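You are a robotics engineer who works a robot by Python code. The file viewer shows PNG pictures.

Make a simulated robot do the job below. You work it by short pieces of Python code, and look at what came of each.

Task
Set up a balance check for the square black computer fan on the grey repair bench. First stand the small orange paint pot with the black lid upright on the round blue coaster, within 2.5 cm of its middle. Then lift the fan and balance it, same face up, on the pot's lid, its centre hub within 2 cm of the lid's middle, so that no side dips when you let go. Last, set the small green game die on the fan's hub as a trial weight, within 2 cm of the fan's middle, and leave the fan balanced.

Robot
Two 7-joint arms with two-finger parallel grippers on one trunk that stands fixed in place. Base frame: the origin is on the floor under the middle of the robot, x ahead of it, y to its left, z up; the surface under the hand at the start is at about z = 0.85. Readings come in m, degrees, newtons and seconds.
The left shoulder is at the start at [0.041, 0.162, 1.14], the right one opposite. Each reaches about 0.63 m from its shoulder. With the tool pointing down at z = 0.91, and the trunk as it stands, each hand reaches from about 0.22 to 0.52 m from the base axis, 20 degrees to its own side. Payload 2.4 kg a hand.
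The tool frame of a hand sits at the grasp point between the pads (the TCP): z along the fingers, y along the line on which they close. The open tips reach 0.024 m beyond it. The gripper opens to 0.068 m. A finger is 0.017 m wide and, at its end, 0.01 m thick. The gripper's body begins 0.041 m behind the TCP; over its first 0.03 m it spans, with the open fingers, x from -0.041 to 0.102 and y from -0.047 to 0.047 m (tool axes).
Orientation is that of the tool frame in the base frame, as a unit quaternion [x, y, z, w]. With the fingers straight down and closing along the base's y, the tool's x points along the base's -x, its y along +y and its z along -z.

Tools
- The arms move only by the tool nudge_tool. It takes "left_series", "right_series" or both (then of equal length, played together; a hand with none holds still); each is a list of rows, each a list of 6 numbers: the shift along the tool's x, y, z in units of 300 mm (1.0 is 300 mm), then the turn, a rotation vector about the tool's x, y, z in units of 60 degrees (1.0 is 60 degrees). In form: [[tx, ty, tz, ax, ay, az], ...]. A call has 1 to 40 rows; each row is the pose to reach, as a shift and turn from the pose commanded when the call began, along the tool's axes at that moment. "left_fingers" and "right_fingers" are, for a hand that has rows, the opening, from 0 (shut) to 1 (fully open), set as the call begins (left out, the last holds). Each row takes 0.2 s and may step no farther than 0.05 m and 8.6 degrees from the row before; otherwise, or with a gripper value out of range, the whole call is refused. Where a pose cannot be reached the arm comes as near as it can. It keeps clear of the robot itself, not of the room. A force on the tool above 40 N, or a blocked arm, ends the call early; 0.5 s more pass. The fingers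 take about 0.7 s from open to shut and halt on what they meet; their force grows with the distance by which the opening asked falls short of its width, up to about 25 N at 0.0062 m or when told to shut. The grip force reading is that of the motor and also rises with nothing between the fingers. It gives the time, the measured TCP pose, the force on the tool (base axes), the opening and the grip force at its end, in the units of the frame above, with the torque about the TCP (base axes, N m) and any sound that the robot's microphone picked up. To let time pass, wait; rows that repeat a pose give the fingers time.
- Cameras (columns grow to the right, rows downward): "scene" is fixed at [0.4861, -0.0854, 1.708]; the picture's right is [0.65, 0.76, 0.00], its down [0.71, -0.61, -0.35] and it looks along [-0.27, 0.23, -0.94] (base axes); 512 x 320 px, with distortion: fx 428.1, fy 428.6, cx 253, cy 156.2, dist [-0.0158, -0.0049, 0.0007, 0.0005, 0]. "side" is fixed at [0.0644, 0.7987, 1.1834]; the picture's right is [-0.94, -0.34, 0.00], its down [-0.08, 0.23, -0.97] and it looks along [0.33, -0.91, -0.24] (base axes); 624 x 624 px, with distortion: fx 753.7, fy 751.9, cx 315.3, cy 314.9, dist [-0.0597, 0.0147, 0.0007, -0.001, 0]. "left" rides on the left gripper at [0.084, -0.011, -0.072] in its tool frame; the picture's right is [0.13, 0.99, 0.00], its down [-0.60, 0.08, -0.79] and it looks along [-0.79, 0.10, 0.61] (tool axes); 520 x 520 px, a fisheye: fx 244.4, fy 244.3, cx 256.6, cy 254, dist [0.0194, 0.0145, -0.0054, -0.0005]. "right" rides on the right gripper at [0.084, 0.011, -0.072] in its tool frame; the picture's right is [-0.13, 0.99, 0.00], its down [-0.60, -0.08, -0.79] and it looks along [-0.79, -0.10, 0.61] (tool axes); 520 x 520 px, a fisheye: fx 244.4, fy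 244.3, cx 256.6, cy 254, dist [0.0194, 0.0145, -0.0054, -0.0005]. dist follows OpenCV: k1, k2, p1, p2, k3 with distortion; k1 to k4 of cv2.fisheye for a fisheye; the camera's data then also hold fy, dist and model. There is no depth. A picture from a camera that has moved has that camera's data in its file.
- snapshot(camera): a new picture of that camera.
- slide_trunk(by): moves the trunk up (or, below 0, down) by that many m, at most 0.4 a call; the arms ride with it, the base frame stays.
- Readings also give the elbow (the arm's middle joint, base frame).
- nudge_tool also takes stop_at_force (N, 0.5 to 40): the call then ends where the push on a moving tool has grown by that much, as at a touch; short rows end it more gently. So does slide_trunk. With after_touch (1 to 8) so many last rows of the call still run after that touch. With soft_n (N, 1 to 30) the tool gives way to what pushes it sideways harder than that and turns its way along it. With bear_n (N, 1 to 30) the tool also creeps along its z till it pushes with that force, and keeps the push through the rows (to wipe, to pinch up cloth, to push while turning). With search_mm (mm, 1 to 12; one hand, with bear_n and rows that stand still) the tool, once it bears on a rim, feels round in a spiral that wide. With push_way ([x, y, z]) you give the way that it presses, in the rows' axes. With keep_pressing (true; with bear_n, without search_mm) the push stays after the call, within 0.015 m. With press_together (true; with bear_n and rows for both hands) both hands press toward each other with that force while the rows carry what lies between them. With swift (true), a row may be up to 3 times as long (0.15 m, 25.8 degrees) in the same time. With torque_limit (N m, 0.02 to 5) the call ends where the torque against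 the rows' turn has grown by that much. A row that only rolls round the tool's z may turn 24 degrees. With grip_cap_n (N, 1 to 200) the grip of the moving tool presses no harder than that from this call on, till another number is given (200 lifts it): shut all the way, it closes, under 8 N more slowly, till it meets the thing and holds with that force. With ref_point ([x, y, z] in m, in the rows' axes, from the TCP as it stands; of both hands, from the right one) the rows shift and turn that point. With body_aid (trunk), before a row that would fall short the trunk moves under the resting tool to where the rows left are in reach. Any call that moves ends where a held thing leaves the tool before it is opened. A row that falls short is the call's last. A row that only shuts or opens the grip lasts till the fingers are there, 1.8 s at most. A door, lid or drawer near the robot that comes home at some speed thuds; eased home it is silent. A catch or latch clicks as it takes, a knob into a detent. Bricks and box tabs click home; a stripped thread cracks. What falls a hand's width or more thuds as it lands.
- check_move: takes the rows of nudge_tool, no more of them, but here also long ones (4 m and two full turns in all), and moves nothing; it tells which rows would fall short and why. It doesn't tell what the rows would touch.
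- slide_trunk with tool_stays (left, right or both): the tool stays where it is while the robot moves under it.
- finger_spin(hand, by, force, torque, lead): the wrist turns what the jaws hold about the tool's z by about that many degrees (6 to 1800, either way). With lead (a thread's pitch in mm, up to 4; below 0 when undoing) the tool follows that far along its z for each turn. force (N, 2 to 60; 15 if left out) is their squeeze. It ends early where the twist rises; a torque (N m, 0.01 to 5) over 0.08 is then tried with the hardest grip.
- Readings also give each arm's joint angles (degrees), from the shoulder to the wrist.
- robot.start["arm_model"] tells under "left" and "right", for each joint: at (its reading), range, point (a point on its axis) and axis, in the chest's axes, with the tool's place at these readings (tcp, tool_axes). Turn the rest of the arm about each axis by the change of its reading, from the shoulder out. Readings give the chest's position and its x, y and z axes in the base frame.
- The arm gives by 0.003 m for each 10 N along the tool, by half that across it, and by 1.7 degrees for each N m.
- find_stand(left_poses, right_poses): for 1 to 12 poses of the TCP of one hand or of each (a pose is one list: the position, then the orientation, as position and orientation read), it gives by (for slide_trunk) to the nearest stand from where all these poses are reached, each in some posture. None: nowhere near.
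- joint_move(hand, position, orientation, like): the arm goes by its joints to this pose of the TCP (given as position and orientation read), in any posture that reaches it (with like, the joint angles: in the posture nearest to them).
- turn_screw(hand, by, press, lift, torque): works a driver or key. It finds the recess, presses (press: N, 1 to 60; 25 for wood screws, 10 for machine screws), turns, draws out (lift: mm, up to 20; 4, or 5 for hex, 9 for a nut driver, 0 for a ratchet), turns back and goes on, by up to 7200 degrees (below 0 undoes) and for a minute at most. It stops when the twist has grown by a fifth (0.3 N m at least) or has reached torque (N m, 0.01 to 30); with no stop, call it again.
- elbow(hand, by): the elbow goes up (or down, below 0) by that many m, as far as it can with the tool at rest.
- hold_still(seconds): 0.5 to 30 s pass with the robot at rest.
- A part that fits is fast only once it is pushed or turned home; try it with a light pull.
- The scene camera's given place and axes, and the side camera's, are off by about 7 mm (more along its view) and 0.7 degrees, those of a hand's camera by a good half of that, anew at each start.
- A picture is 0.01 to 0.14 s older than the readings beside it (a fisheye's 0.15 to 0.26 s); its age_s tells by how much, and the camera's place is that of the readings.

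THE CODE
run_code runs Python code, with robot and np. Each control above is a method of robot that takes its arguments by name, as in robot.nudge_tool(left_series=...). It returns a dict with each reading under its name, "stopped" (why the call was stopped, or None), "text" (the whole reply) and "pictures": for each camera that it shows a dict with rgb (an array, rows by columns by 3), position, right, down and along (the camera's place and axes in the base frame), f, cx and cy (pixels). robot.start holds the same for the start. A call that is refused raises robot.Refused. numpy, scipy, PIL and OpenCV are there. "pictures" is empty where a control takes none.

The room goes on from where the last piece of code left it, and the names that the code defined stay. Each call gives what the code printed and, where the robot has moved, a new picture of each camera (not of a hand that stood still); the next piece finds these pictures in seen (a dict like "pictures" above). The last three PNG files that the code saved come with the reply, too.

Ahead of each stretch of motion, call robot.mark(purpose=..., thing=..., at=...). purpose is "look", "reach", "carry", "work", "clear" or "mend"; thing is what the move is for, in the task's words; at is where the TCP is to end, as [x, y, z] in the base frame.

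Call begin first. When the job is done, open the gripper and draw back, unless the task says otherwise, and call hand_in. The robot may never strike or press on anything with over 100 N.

Request:
begin()

```text
The code runs in /workdir/runs/start0.
time: 0.0
left_position: [0.2691, 0.3335, 1.1554]
left_orientation: [0.0, 1.0, 0.0, 0.0]
left_wrist_force: [0.6, 0.9, 0.5]
left_moment: [0.0, 0.02, -0.03]
left_finger_gap: 0.068
left_grip_force: 0.0
left_joint angles: [9.9, 117.4, 15.6, 100.6, 121.5, -103.3, 17.0]
left_elbow: [0.056, 0.3696, 1.257]
right_position: [0.327, 0.0201, 1.1697]
right_orientation: [0.0, 1.0, 0.0, 0.0]
right_wrist_force: [-0.8, -0.4, -0.2]
right_moment: [-0.03, 0.01, 0.03]
right_finger_gap: 0.068
right_grip_force: 0.1
right_joint angles: [116.4, 7.8, -70.2, 79.2, -71.5, 115.0, -100.6]
right_elbow: [0.2643, -0.1696, 1.2369]
trunk travel left (down, up): [-0.354, 0.495]
chest position: [0.026, 0.0025, 1.1426]
chest axes: [[0.9961, -0.0002, -0.0882], [0.0, 1.0, -0.0021], [0.0882, 0.0021, 0.9961]]
at 0 s; pictures: scene, right, left, side
```

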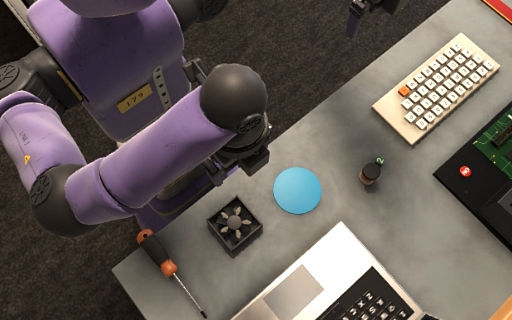

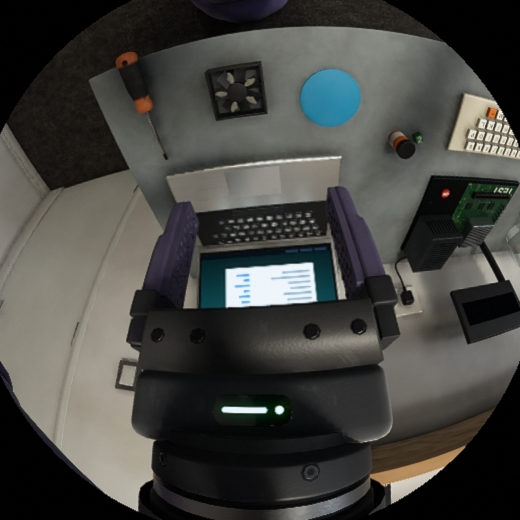

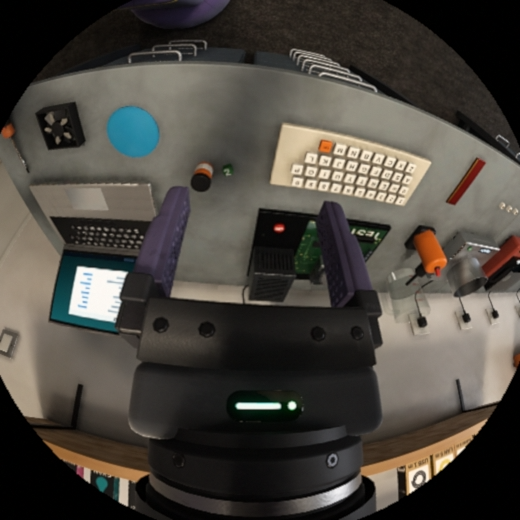

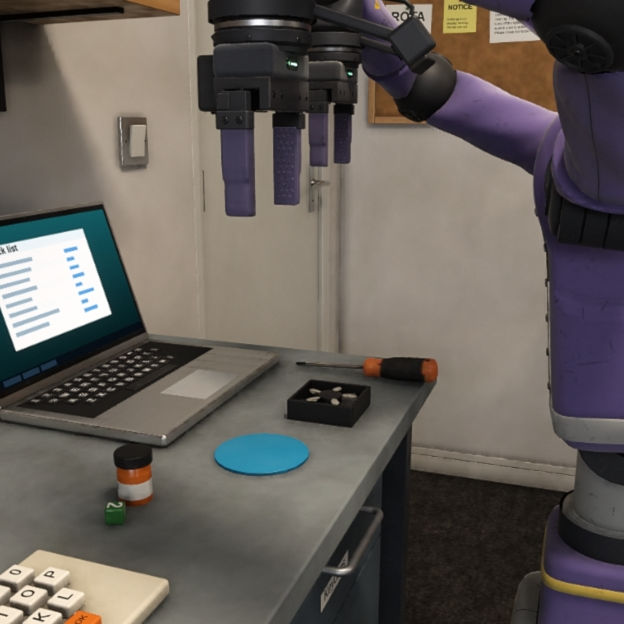

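```python
import cv2, numpy as np
from PIL import Image
from scipy.spatial.transform import Rotation as Rot
print(robot.start.keys())
P0=robot.start['pictures']
for k,v in P0.items():
    print(k,{a:(b if a!='rgb' else b.shape) for a,b in v.items()})
print(robot.start['arm_model'])
def crop(p,x0,y0,x1,y1,s,name=None):
    im=cv2.resize(np.ascontiguousarray(p['rgb'][y0:y1,x0:x1]),None,fx=s,fy=s,interpolation=cv2.INTER_CUBIC)
    if name: Image.fromarray(im).save(name)
    return im
crop(P0['scene'],190,135,400,270,6,'a.png')
crop(P0['side'],80,420,200,540,8,'b.png')
crop(P0['side'],200,350,400,490,6,'c.png')
```

```text
dict_keys(['stopped', 'text', 'time', 'left_position', 'left_orientation', 'left_wrist_force', 'left_moment', 'left_finger_gap', 'left_grip_force', 'left_joint angles', 'left_elbow', 'right_position', 'right_orientation', 'right_wrist_force', 'right_moment', 'right_finger_gap', 'right_grip_force', 'right_joint angles', 'right_elbow', 'trunk travel left (down, up)', 'chest position', 'chest axes', 'pictures', 'arm_model'])
scene {'position': array([ 0.4861, -0.0854,  1.708 ]), 'right': array([0.6496, 0.7603, 0.    ]), 'down': array([ 0.7123, -0.6086, -0.3496]), 'along': array([-0.2658,  0.2271, -0.9369]), 'f': 428.1, 'cx': 253.0, 'cy': 156.2, 'fy': 428.6, 'dist': array([-0.0158, -0.0049,  0.0007,  0.0005,  0.    ]), 'model': 'radial', 'age_s': 0.085, 'rgb': (320, 512, 3)}
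right {'position': array([0.2438, 0.0322, 1.2418]), 'right': array([ 0.1305,  0.9915, -0.0015]), 'down': array([ 0.6048, -0.0784,  0.7926]), 'along': array([ 0.7857, -0.1043, -0.6099]), 'f': 244.4, 'cx': 256.6, 'cy': 254.0, 'fy': 244.3, 'dist': array([ 0.0194,  0.0145, -0.0054, -0.0005]), 'model': 'fisheye', 'age_s': 0.232, 'rgb': (520, 520, 3)}
left {'position': array([0.1846, 0.322 , 1.2264]), 'right': array([-1.280e-01,  9.918e-01,  3.000e-04]), 'down': array([0.6052, 0.0779, 0.7923]), 'along': array([ 0.7857,  0.1016, -0.6102]), 'f': 244.4, 'cx': 256.6, 'cy': 254.0, 'fy': 244.3, 'dist': array([ 0.0194,  0.0145, -0.0054, -0.0005]), 'model': 'fisheye', 'age_s': 0.181, 'rgb': (520, 520, 3)}
side {'position': array([0.0644, 0.7987, 1.1834]), 'right': array([-0.9415, -0.337 ,  0.    ]), 'down': array([-0.082 ,  0.2291, -0.9699]), 'along': array([ 0.3269, -0.9132, -0.2433]), 'f': 753.7, 'cx': 315.3, 'cy': 314.9, 'fy': 751.9, 'dist': array([-0.0597,  0.0147,  0.0007, -0.001 ,  0.    ]), 'model': 'radial', 'age_s': 0.112, 'rgb': (624, 624, 3)}
{'left': {'at': [9.86, 117.37, 15.64, 100.61, 121.48, -103.32, 17.04], 'range': [[-66.0, 170.0], [-23.0, 147.0], [-147.0, 147.0], [2.0, 144.0], [-164.0, 164.0], [-115.0, 115.0], [-172.0, 172.0]], 'point': [[0.0152, 0.0987, 0.0002], [0.0152, 0.1598, 0.0004], [0.0094, 0.2235, 0.033], [0.0196, 0.3687, 0.1197], [0.0859, 0.3708, 0.1555], [0.2219, 0.3278, 0.2026], [0.2269, 0.328, 0.1478]], 'axis': [[0.0002, -1.0, -0.0021], [0.9845, -0.0002, 0.1753], [0.0808, -0.8871, -0.4545], [0.4153, 0.4444, -0.7937], [-0.9055, 0.2859, -0.3137], [-0.2915, -0.9561, -0.0301], [-0.0916, -0.0034, 0.9958]], 'slides': [False, False, False, False, False, False, False], 'tcp': [0.2371, 0.3284, 0.0373], 'tool_axes': [[-0.9958, 0.0, -0.0916], [-0.0003, 1.0, 0.0034],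 [0.0916, 0.0034, -0.9958]]}, 'right': {'at': [116.38, 7.76, -70.18, 79.16, -71.55, 114.96, -100.64], 'range': [[-66.0, 170.0], [-23.0, 147.0], [-147.0, 147.0], [2.0, 144.0], [-164.0, 164.0], [-115.0, 115.0], [-172.0, 172.0]], 'point': [[0.0153, -0.1035, -0.0002], [0.0153, -0.1647, -0.0003], [0.0788, -0.1744, 0.0315], [0.2262, -0.1727, 0.1153], [0.2582, -0.118, 0.1559], [0.2776, 0.0155, 0.2218], [0.2826, 0.0157, 0.1671]], 'axis': [[0.0002, -1.0, -0.0021], [0.448, 0.002, -0.894], [0.8859, -0.1357, 0.4436], [-0.4623, -0.3378, 0.8199], [0.1287, 0.8893, 0.4389], [-0.9785, 0.1857, -0.0893], [0.0915, 0.0037, -0.9958]], 'slides': [False, False, False, False, False, False, False], 'tcp': [0.2928, 0.0161, 0.0565], 'tool_axes': [[-0.9958, 0.001, -0.0915], [0.0007, 1.0, 0.0038], [0.0915, 0.0037, -0.9958]]}}
at 0 s; pictures: a.png, b.png, c.png
```

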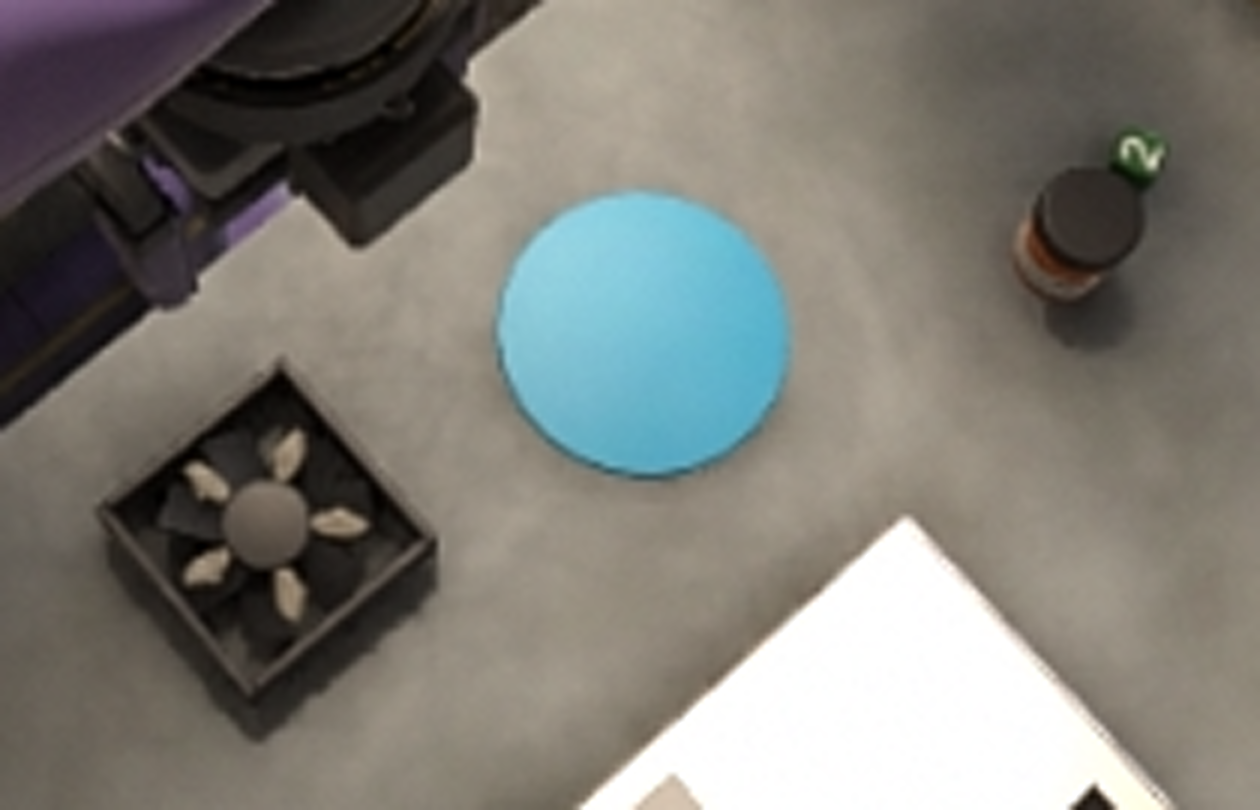

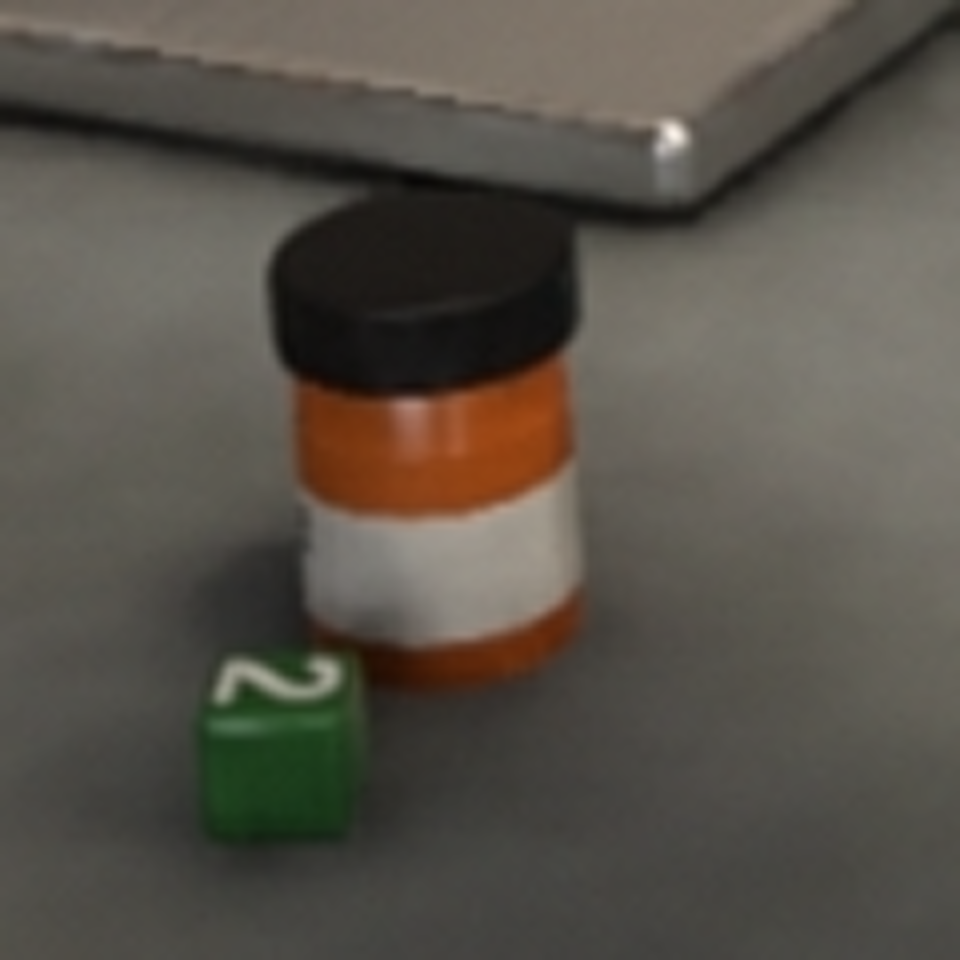

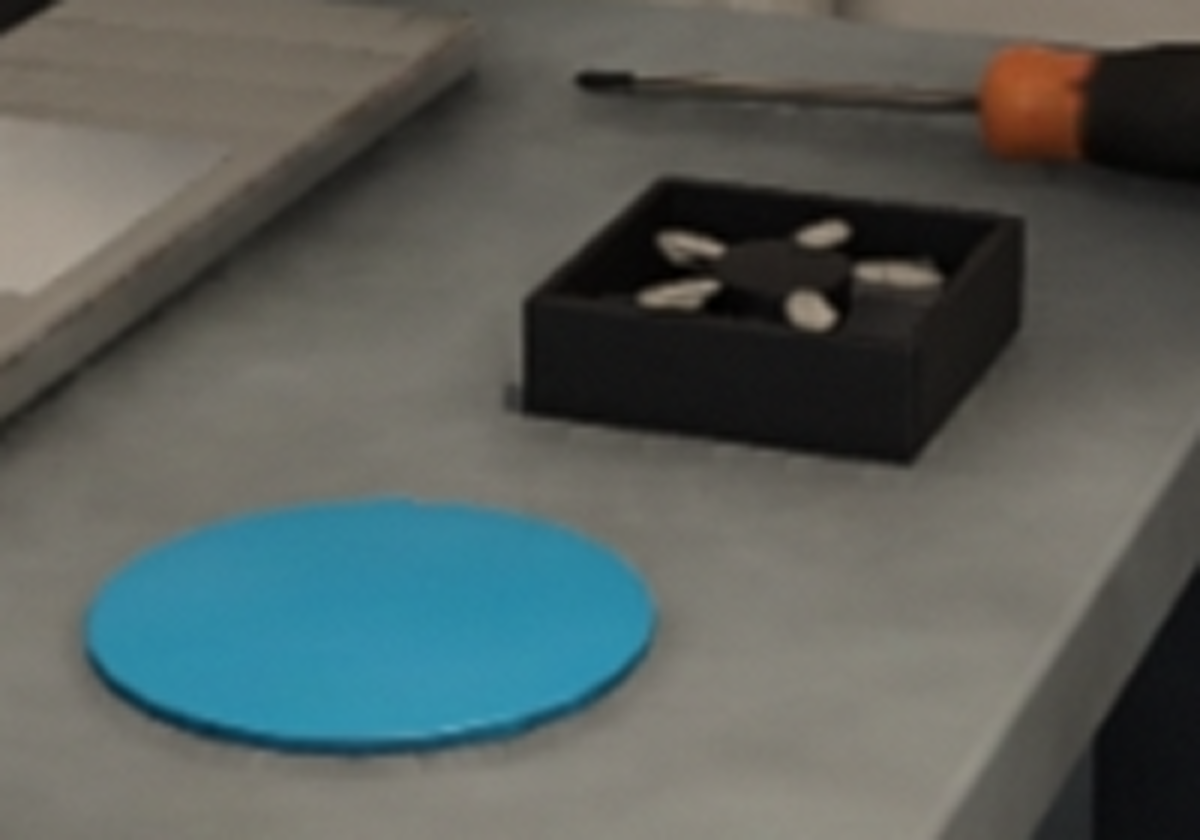

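```python
crop(P0['right'],195,50,285,130,11,'a.png')
crop(P0['right'],290,55,440,175,7,'b.png')
crop(P0['left'],25,90,245,210,6,'c.png')
```

```text
at 0 s; pictures: a.png, b.png, c.png
```

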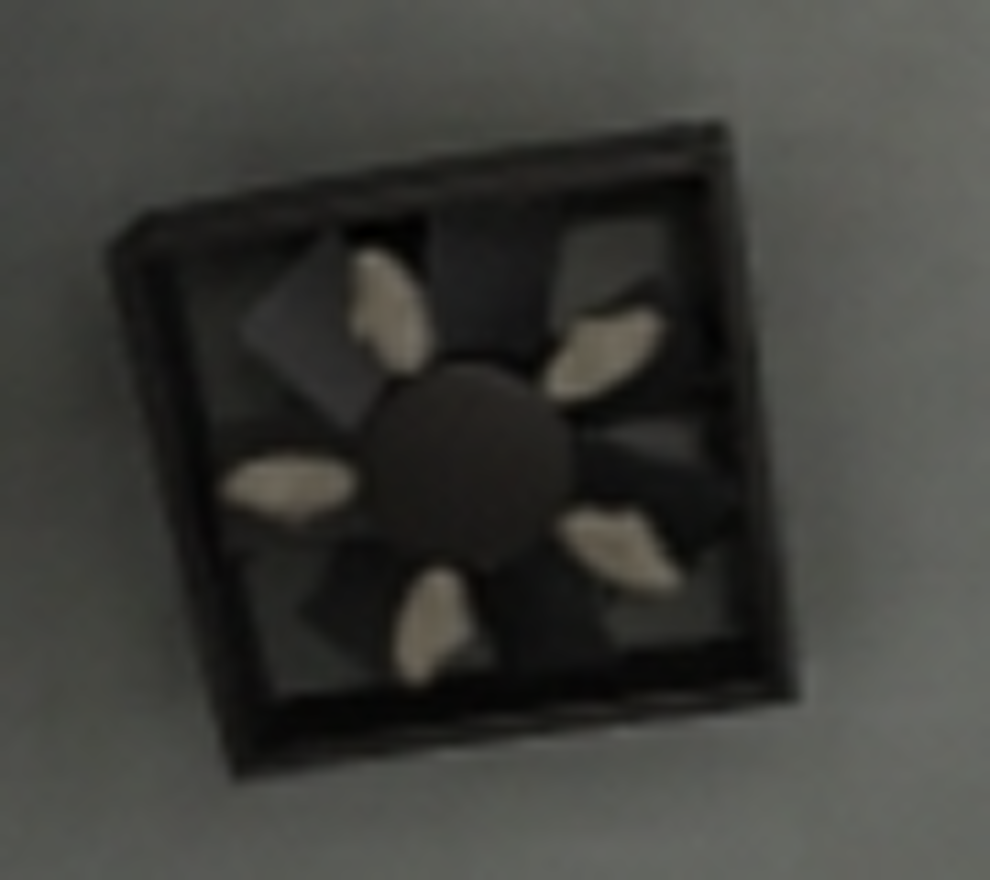

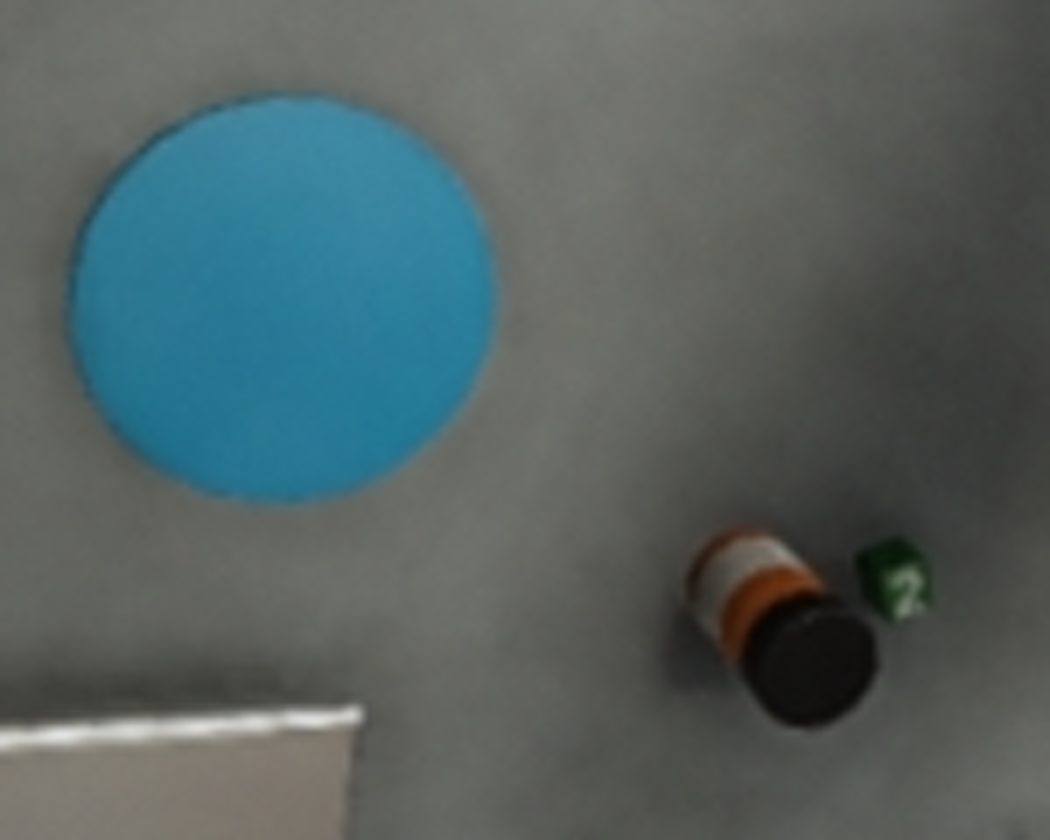

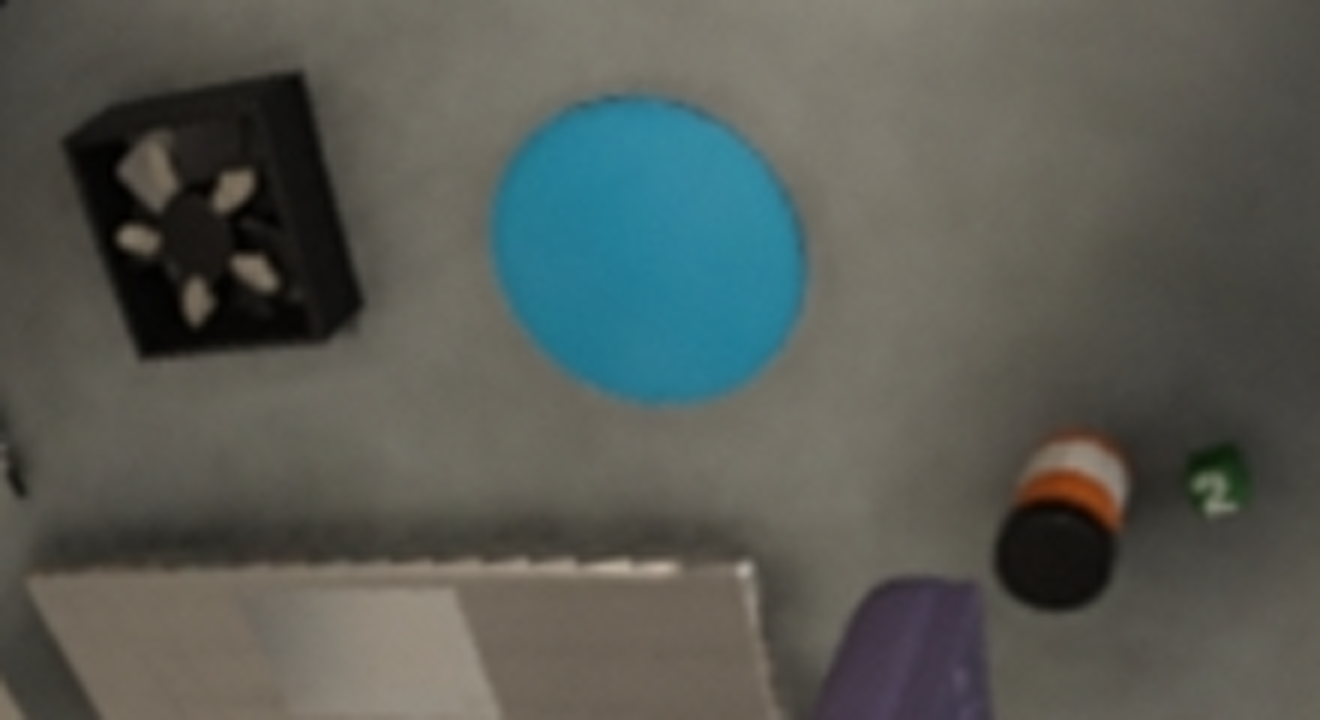

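```python
def KD(p):
    return np.array([[p['f'],0,p['cx']],[0,p['fy'],p['cy']],[0,0,1.]]),np.array(p['dist'],float)
def RC(p):
    M=np.array([p['right'],p['down'],p['along']],float).T
    u,s,vt=np.linalg.svd(M); return u@vt
def rayc(p,uv):
    K,D=KD(p); x=np.array(uv,float).reshape(-1,1,2)
    n=(cv2.fisheye.undistortPoints(x,K,D) if p['model']=='fisheye' else cv2.undistortPoints(x,K,D)).reshape(-1,2)
    d=np.c_[n,np.ones(len(n))]; return d/np.linalg.norm(d,axis=1)[:,None]
def ray(p,uv):
    return (rayc(p,uv)@RC(p).T)
def proj(p,X):
    K,D=KD(p); Xc=(np.array(X,float).reshape(-1,3)-p['position'])@RC(p)
    if p['model']=='fisheye':
        r=np.hypot(Xc[:,0],Xc[:,1]); th=np.arctan2(r,Xc[:,2]); td=th*(1+D[0]*th**2+D[1]*th**4+D[2]*th**6+D[3]*th**8)
        return np.c_[K[0,0]*td*Xc[:,0]/r+K[0,2],K[1,1]*td*Xc[:,1]/r+K[1,2]]
    return cv2.projectPoints(Xc.reshape(-1,1,3),np.zeros(3),np.zeros(3),K,D)[0].reshape(-1,2)
def onz(p,uv,z):
    d=ray(p,uv); o=np.array(p['position']); return o+d*((z-o[2])/d[:,2])[:,None]
def tri(obs):
    A=np.zeros((3,3));b=np.zeros(3);L=[]
    for p,uv in obs:
        d=ray(p,uv)[0];o=np.array(p['position']);M=np.eye(3)-np.outer(d,d);A+=M;b+=M@o;L.append((M,o))
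    X=np.linalg.solve(A,b); return X,[round(1000*np.linalg.norm(M@(X-o)),1) for M,o in L]
def cz(x0,y0,s): return lambda u,v:(x0+(u+.5)/s-.5,y0+(v+.5)/s-.5)
sc=cz(190,135,6); sb=cz(80,420,8); sd=cz(200,350,6); ra=cz(195,50,11); rb=cz(290,55,7); lc=cz(25,90,6)
OBS={
'hub':dict(scene=sc(265,524),side=sd(785,266),right=ra(467,466),left=lc(196,236)),
'f_nl':dict(scene=sc(281,358),side=sd(915,343),right=ra(730,142),left=lc(262,92)),
'f_nr':dict(scene=sc(96,512),side=sd(1025,217),right=ra(105,248),left=lc(64,143)),
'f_fl':dict(scene=sc(438,541),side=sd(526,298),right=ra(803,702),left=lc(325,341)),
'f_fr':dict(scene=sc(251,700),side=sd(662,176),right=ra(234,783),left=lc(140,360)),
'coaster':dict(scene=sc(643,330),side=sd(372,616),right=rb(286,299),left=lc(647,251)),
'lid':dict(scene=sc(1089,217),side=sb(423,254),right=rb(812,669),left=lc(1054,563)),
'die':dict(scene=sc(1141,154),side=sb(282,684),right=rb(905,592),left=lc(1215,493)),
'lap':dict(scene=sc(906,517),side=sb(672,128),right=rb(360,713),left=lc(748,568)),
}
np.set_printoptions(precision=4,suppress=True,linewidth=150)
for k,o in OBS.items():
    print(k,*tri([(P0[c],uv) for c,uv in o.items()]), 'hands',*tri([(P0[c],o[c]) for c in('left','right')]))
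```

```text
hub [ 0.3322 -0.0049  0.8754] [np.float64(3.8), np.float64(1.7), np.float64(5.0), np.float64(1.6)] hands [ 0.3348 -0.0096  0.8703] [np.float64(2.1), np.float64(2.1)]
f_nl [0.2927 0.0345 0.8772] [np.float64(3.8), np.float64(1.2), np.float64(5.4), np.float64(3.1)] hands [0.2946 0.03   0.8699] [np.float64(2.9), np.float64(2.9)]
f_nr [ 0.294  -0.0443  0.8772] [np.float64(3.9), np.float64(1.8), np.float64(4.7), np.float64(0.8)] hands [ 0.2964 -0.0498  0.8714] [np.float64(1.4), np.float64(1.4)]
f_fl [0.3719 0.0338 0.877 ] [np.float64(3.7), np.float64(1.5), np.float64(4.3), np.float64(3.2)] hands [0.3733 0.0303 0.8742] [np.float64(2.8), np.float64(2.8)]
f_fr [ 0.3722 -0.0446  0.8767] [np.float64(3.4), np.float64(1.9), np.float64(4.7), np.float64(2.7)] hands [ 0.3746 -0.0498  0.8719] [np.float64(2.6), np.float64(2.6)]
coaster [0.3595 0.1363 0.8552] [np.float64(5.8), np.float64(1.3), np.float64(5.5), np.float64(3.4)] hands [0.3614 0.1322 0.8493] [np.float64(2.3), np.float64(2.3)]
lid [0.4332 0.262  0.8983] [np.float64(7.2), np.float64(0.9), np.float64(5.3), np.float64(3.9)] hands [0.4359 0.2592 0.8936] [np.float64(2.5), np.float64(2.5)]
die [0.4263 0.3049 0.8675] [np.float64(8.2), np.float64(1.6), np.float64(5.0), np.float64(4.4)] hands [0.4282 0.3017 0.8636] [np.float64(2.4), np.float64(2.4)]
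lap [0.4645 0.1559 0.8666] [np.float64(5.9), np.float64(0.9), np.float64(4.9), np.float64(3.8)] hands [0.4669 0.1523 0.8624] [np.float64(2.5), np.float64(2.5)]
at 0 s; pictures: none, as the robot has not moved
```

```python
def over(p,box,s,pts=(),lines=(),name=None,gamma=1.0):
    x0,y0,x1,y1=box; im=crop(p,x0,y0,x1,y1,s)
    if gamma!=1: im=(255*(im/255.)**gamma).astype(np.uint8)
    f=lambda X:((proj(p,X)-[x0,y0]+.5)*s-.5)
    for X in pts:
        u=f(X)[0]; cv2.circle(im,(int(round(u[0])),int(round(u[1]))),3,(255,0,0),-1)
    for L in lines:
        cv2.polylines(im,[np.round(f(L)*16).astype(np.int32)],False,(255,255,0),1,cv2.LINE_AA,4)
    if name: Image.fromarray(im).save(name)
    return im
def tipl(pos,q,gap):
    R=Rot.from_quat(q).as_matrix(); out=[]
    for s in(1,-1):
        c=np.array([[-.0085,s*gap/2,.024],[.0085,s*gap/2,.024],[.0085,s*(gap/2+.01),.024],[-.0085,s*(gap/2+.01),.024],[-.0085,s*gap/2,.024]])
        out.append(np.array(pos)+c@R.T)
    return out
S=robot.start
TL=tipl(S['left_position'],S['left_orientation'],.068);TR=tipl(S['right_position'],S['right_orientation'],.068)
over(P0['side'],(190,80,380,230),6,lines=TL+TR,name='a.png',gamma=.7)
over(P0['left'],(110,160,400,350),4,lines=TL,name='b.png',gamma=.7)
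over(P0['right'],(120,160,410,350),4,lines=TR,name='c.png',gamma=.7)
```

```text
at 0 s; pictures: a.png, b.png, c.png
```

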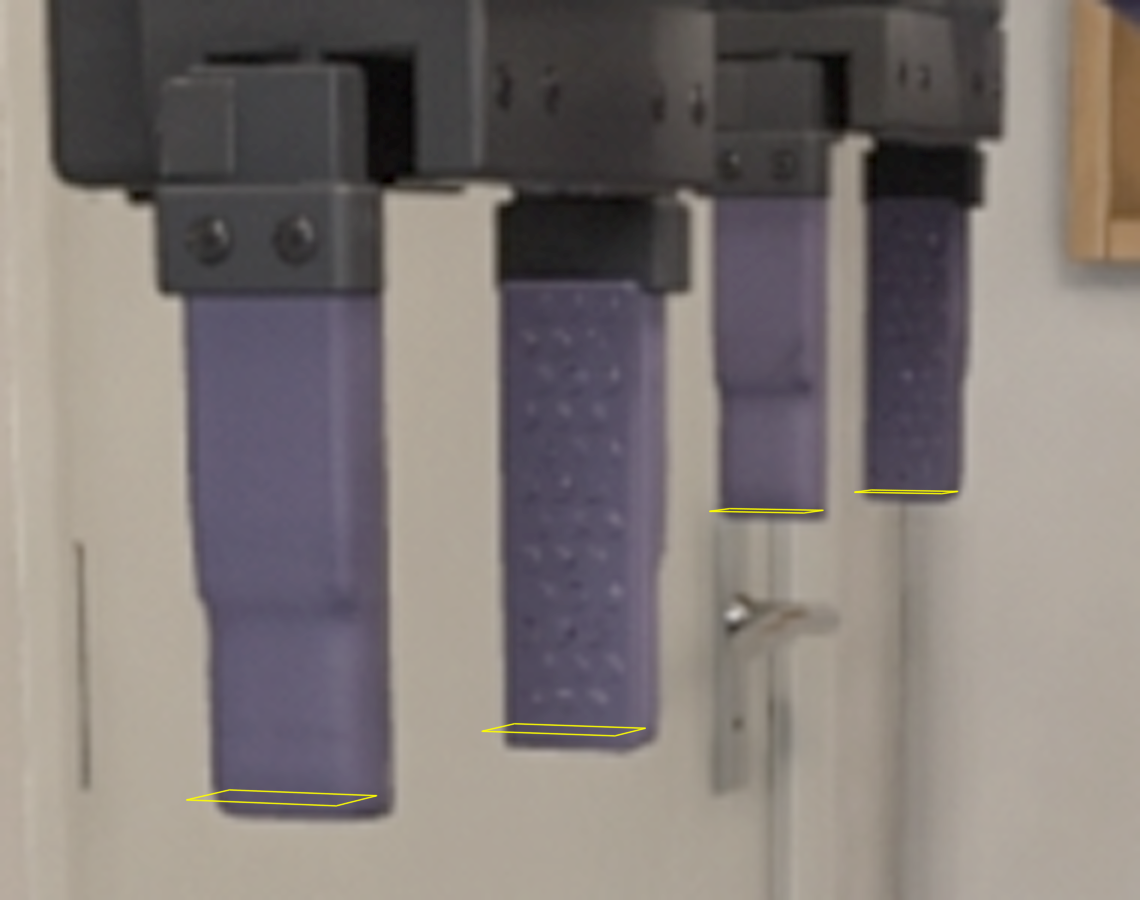

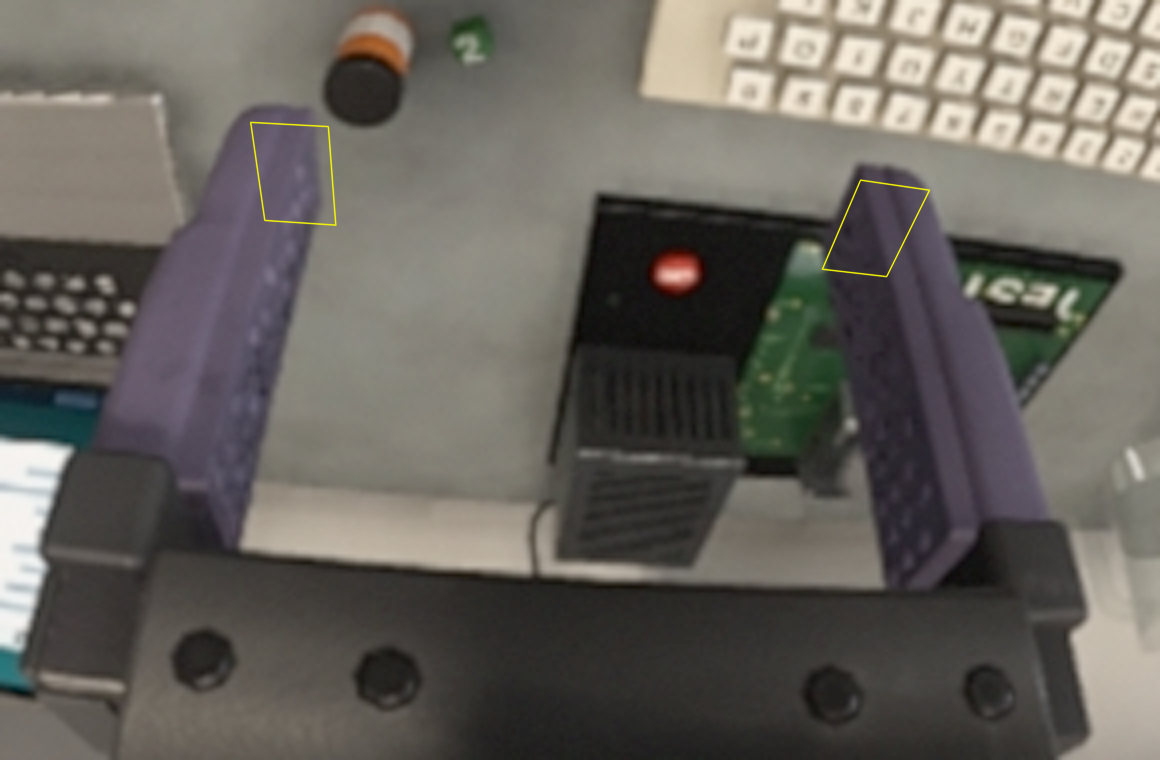

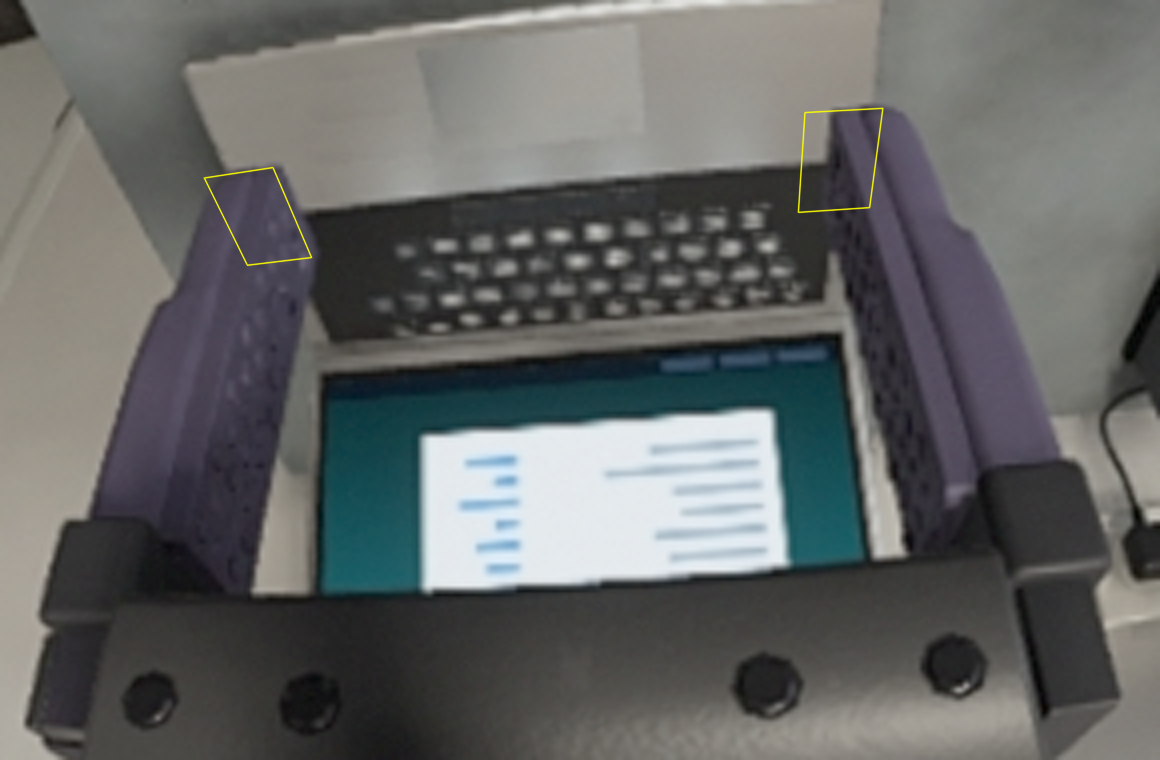

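```python
from scipy.optimize import least_squares
CAMS=['scene','side','left','right']
COR={c:np.zeros(6) for c in CAMS}
def fix(p,c,cor=None):
    v=(COR if cor is None else cor)[c]; R=RC(p); q=dict(p)
    q['position']=np.array(p['position'])+R@v[:3]; R2=R@Rot.from_rotvec(v[3:]).as_matrix()
    q['right'],q['down'],q['along']=R2.T; return q
FREE=[]  # name,cam,pic,uv,sigma
for k,o in OBS.items():
    for c,uv in o.items(): FREE.append((k,c,P0[c],uv,.8 if k in('coaster',) else .5))
KNOWN=[] # cam,pic,pos,quat,local,uv,sigma,isCorner
s_=cz(190,80,6);l_=cz(110,160,4);r_=cz(120,160,4)
for h,sg,uv in[('left',1,(302,812)),('left',-1,(580,745)),('right',1,(774,515)),('right',-1,(912,498))]:
    KNOWN.append(('side',P0['side'],S[h+'_position'],S[h+'_orientation'],[0,sg*.039,.024],s_(*uv),.6))
for h,sg,uv in[('left',-1,l_(312,106)),('left',1,l_(860,164)),('right',-1,r_(281,166)),('right',1,r_(832,110))]:
    KNOWN.append((h,P0[h],S[h+'_position'],S[h+'_orientation'],[.0085,sg*.034,.024],uv,1.5))
def bundle(verbose=True):
    global COR,PT
    names=sorted({f[0] for f in FREE})
    X0=[tri([(fix(f[2],f[1]),f[3]) for f in FREE if f[0]==n])[0] for n in names]
    def res(x):
        cor={c:x[6*i:6*i+6] for i,c in enumerate(CAMS)}; g=x[24]; X=dict(zip(names,x[25:].reshape(-1,3))); r=[[g/.001]]
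        for c in CAMS:
            k=1 if c in('scene','side') else .6
            r.append(cor[c]/(k*np.array([.004,.004,.006,.007,.007,.007])))
        for n,c,p,uv,s in FREE: r.append((proj(fix(p,c,cor),X[n])[0]-uv)/s)
        for c,p,pos,q,l,uv,s in KNOWN:
            l=np.array(l,float); l[1]+=np.sign(l[1])*g
            r.append((proj(fix(p,c,cor),np.array(pos)+Rot.from_quat(q).apply(l))[0]-uv)/s)
        return np.concatenate(r)
    x0=np.r_[np.concatenate([COR[c] for c in CAMS]),0,np.ravel(X0)]
    o=least_squares(res,x0,x_scale=.001)
    COR={c:o.x[6*i:6*i+6] for i,c in enumerate(CAMS)}; PT=dict(zip(names,o.x[25:].reshape(-1,3)))
    sd_=np.sqrt(np.diag(np.linalg.inv(o.jac.T@o.jac)))[25:].reshape(-1,3)
    if verbose:
        print('cost',o.cost,len(o.fun)-len(o.x),'g',o.x[24],'max',np.abs(o.fun).max())
        for c in CAMS: print(c,COR[c][:3]*1000,np.degrees(COR[c][3:]))
        for n,s in zip(names,sd_): print(n,PT[n],s*1000)
    return o
o=bundle()
def circ(c,r,z=None,n=48):
    t=np.linspace(0,2*np.pi,n+1); return np.c_[c[0]+r*np.cos(t),c[1]+r*np.sin(t),np.full(n+1,c[2] if z is None else z)]
ps=fix(P0['side'],'side')
over(ps,(80,420,200,540),8,lines=[circ(PT['lid'],.0165),circ(PT['lid'],.0165,PT['lid'][2]-.01),circ(PT['lid'],.0155,.85)],name='a.png',gamma=.7)
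F=np.array([PT[k] for k in('f_nl','f_nr','f_fr','f_fl','f_nl')]);F2=F.copy();F2[:,2]=.85
over(ps,(275,365,385,440),10,lines=[F,F2,circ(PT['hub'],.014)],name='b.png',gamma=.45)
over(P0['right'],(195,50,285,130),11,name='c.png',gamma=.45)
```

```text
cost 16.844975557854266 61 g 0.000776464713227974 max 1.8267584946172803
scene [-0.1183  3.6593  4.1633] [-0.5492 -0.263  -0.081 ]
side [-2.16   -2.1506 -6.7547] [-0.1628  0.0762 -0.1205]
left [1.0364 2.0152 0.4232] [-0.2063 -0.0436 -0.1277]
right [-2.3206  0.4056 -0.1339] [0.1137 0.0529 0.0393]
coaster [0.3637 0.1317 0.8499] [1.2711 1.2184 1.8728]
die [0.4305 0.3022 0.8624] [1.4354 1.1062 1.8544]
f_fl [0.3761 0.0284 0.872 ] [1.1477 1.1776 1.6456]
f_fr [ 0.3765 -0.0511  0.8715] [1.1879 1.4441 1.7191]
f_nl [0.296  0.0288 0.8725] [1.0072 1.1312 1.5905]
f_nr [ 0.2971 -0.0512  0.8719] [1.0458 1.4039 1.6814]
hub [ 0.3359 -0.0111  0.8702] [1.0819 1.2757 1.6614]
lap [0.4697 0.152  0.8617] [1.4806 1.0724 1.7955]
lid [0.4376 0.2591 0.8941] [1.3624 1.0187 1.6281]
at 0 s; pictures: a.png, b.png, c.png
```

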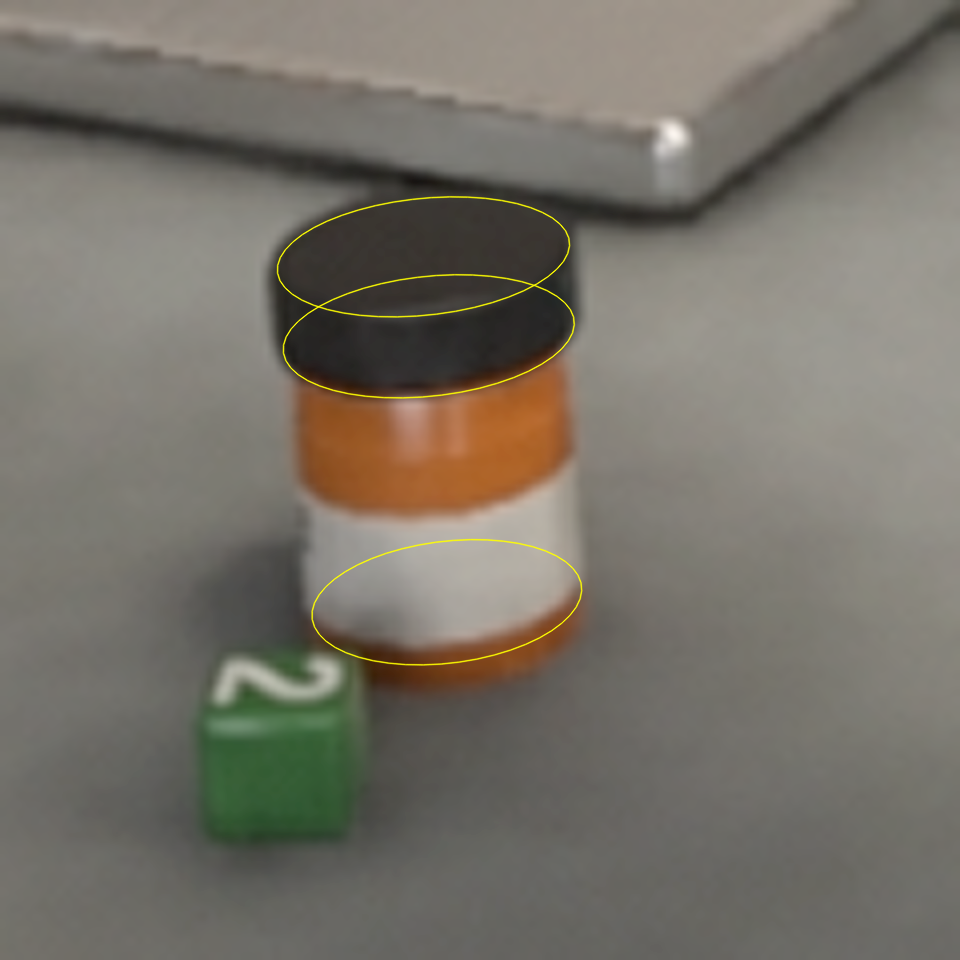

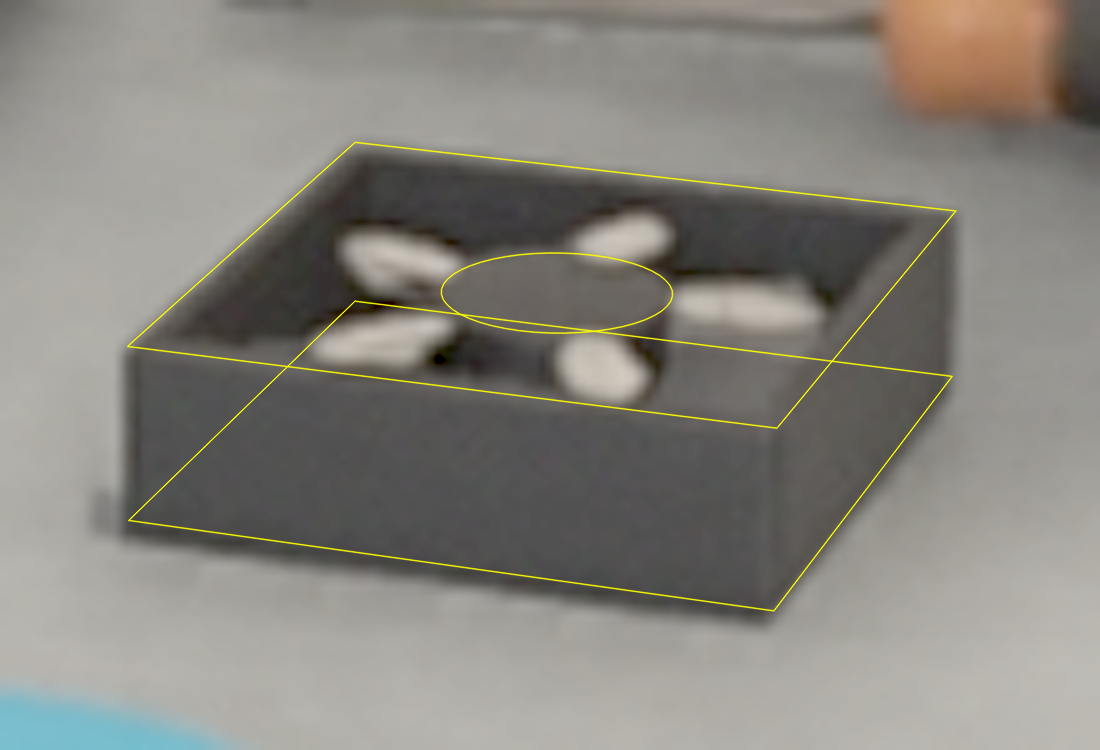

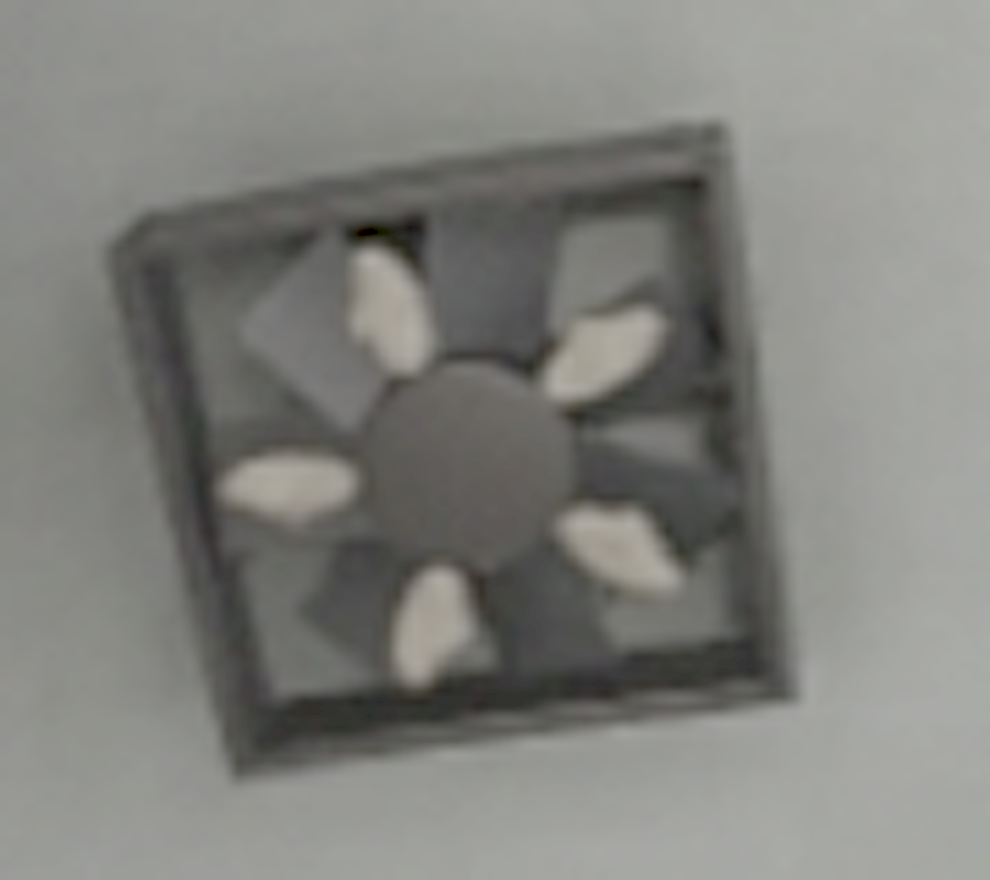

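```python
DOWN=Rot.from_quat([0,1,0,0])
def yawR(a): return Rot.from_euler('z',a,degrees=True)*DOWN
CMD={h:(np.array(S[h+'_position'],float),Rot.from_quat(S[h+'_orientation'])) for h in('left','right')}
def row(h,p,R):
    p0,R0=CMD[h]; return list(np.r_[R0.inv().apply(np.array(p)-p0)/.3,np.degrees((R0.inv()*R).as_rotvec())/60])
def chk(h,poses):
    r=robot.check_move(**{h+'_series':[row(h,p,R) for p,R in poses]}); print(r['text'])
chk('left',[([.4376,.259,.96],yawR(0)),([.4376,.259,.894],yawR(0)),([.4376,.259,.92],yawR(0)),([.3637,.1317,.92],yawR(0)),([.3637,.1317,.895],yawR(0))])
for a in(30,-60):
    chk('left',[([.4305,.302,.94],yawR(a)),([.4305,.302,.873],yawR(a)),([.4305,.302,.96],yawR(a)),([.3637,.1317,.96],yawR(a))])
for a in(0,90,-90):
    chk('right',[([.336,-.049,.95],yawR(a)),([.336,-.049,.88],yawR(a)),([.336,-.049,.96],yawR(a)),([.3637,.094,.96],yawR(a)),([.3637,.094,.93],yawR(a))])
def rect(p,c,z,half,res=.0001,gamma=.5,grid=.01):
    n=int(2*half/res); t=(np.arange(n)-n/2+.5)*res
    YY,XX=np.meshgrid(c[1]-t,c[0]-t)  # up=+x, left=+y
    uv=proj(p,np.c_[XX.ravel(),YY.ravel(),np.full(n*n,z)]).reshape(n,n,2).astype(np.float32)
    im=cv2.remap(np.ascontiguousarray(p['rgb']),uv[...,0],uv[...,1],cv2.INTER_CUBIC); im=(255*(im/255.)**gamma).astype(np.uint8)
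    k=int(half/grid)
    for i in range(-k,k+1):
        for j in range(-k,k+1):
            cv2.circle(im,(int(n/2+i*grid/res),int(n/2+j*grid/res)),3 if i==j==0 else 1,(255,0,0),-1)
    return im
Image.fromarray(rect(fix(P0['right'],'right'),PT['hub'],.861,.05)).save('a.png')
Image.fromarray(np.hstack([rect(fix(P0[c],c),PT['die'],PT['die'][2],.02,gamma=.7) for c in CAMS])).save('b.png')
```

```text
left hand would fall short: row 2, 5 (row 2: joint 1, 2 at its end (1 is at the shoulder); short by 0.012 m and 0.0 degrees; another posture of the arm reaches the last pose; with body_aid the robot looks for a place from which the rows are in reach)
left hand would fall short: row 2 (row 2: joint 1, 2 at its end (1 is at the shoulder); short by 0.022 m and 0.0 degrees; another posture of the arm reaches the last pose; with body_aid the robot looks for a place from which the rows are in reach)
left hand would fall short: row 2 (row 2: joint 1, 2 at its end (1 is at the shoulder); short by 0.022 m and 0.0 degrees; another posture of the arm reaches the last pose; with body_aid the robot looks for a place from which the rows are in reach)
every row is in reach
right hand would fall short: row 1, 2, 3, 4, 5 (row 1: joint 7 at its end (1 is at the shoulder); short by 0.046 m and 18.0 degrees; another posture of the arm reaches the last pose; with body_aid the robot looks for a place from which the rows are in reach)
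every row is in reach
at 0 s; pictures: scene, side, a.png, b.png
```

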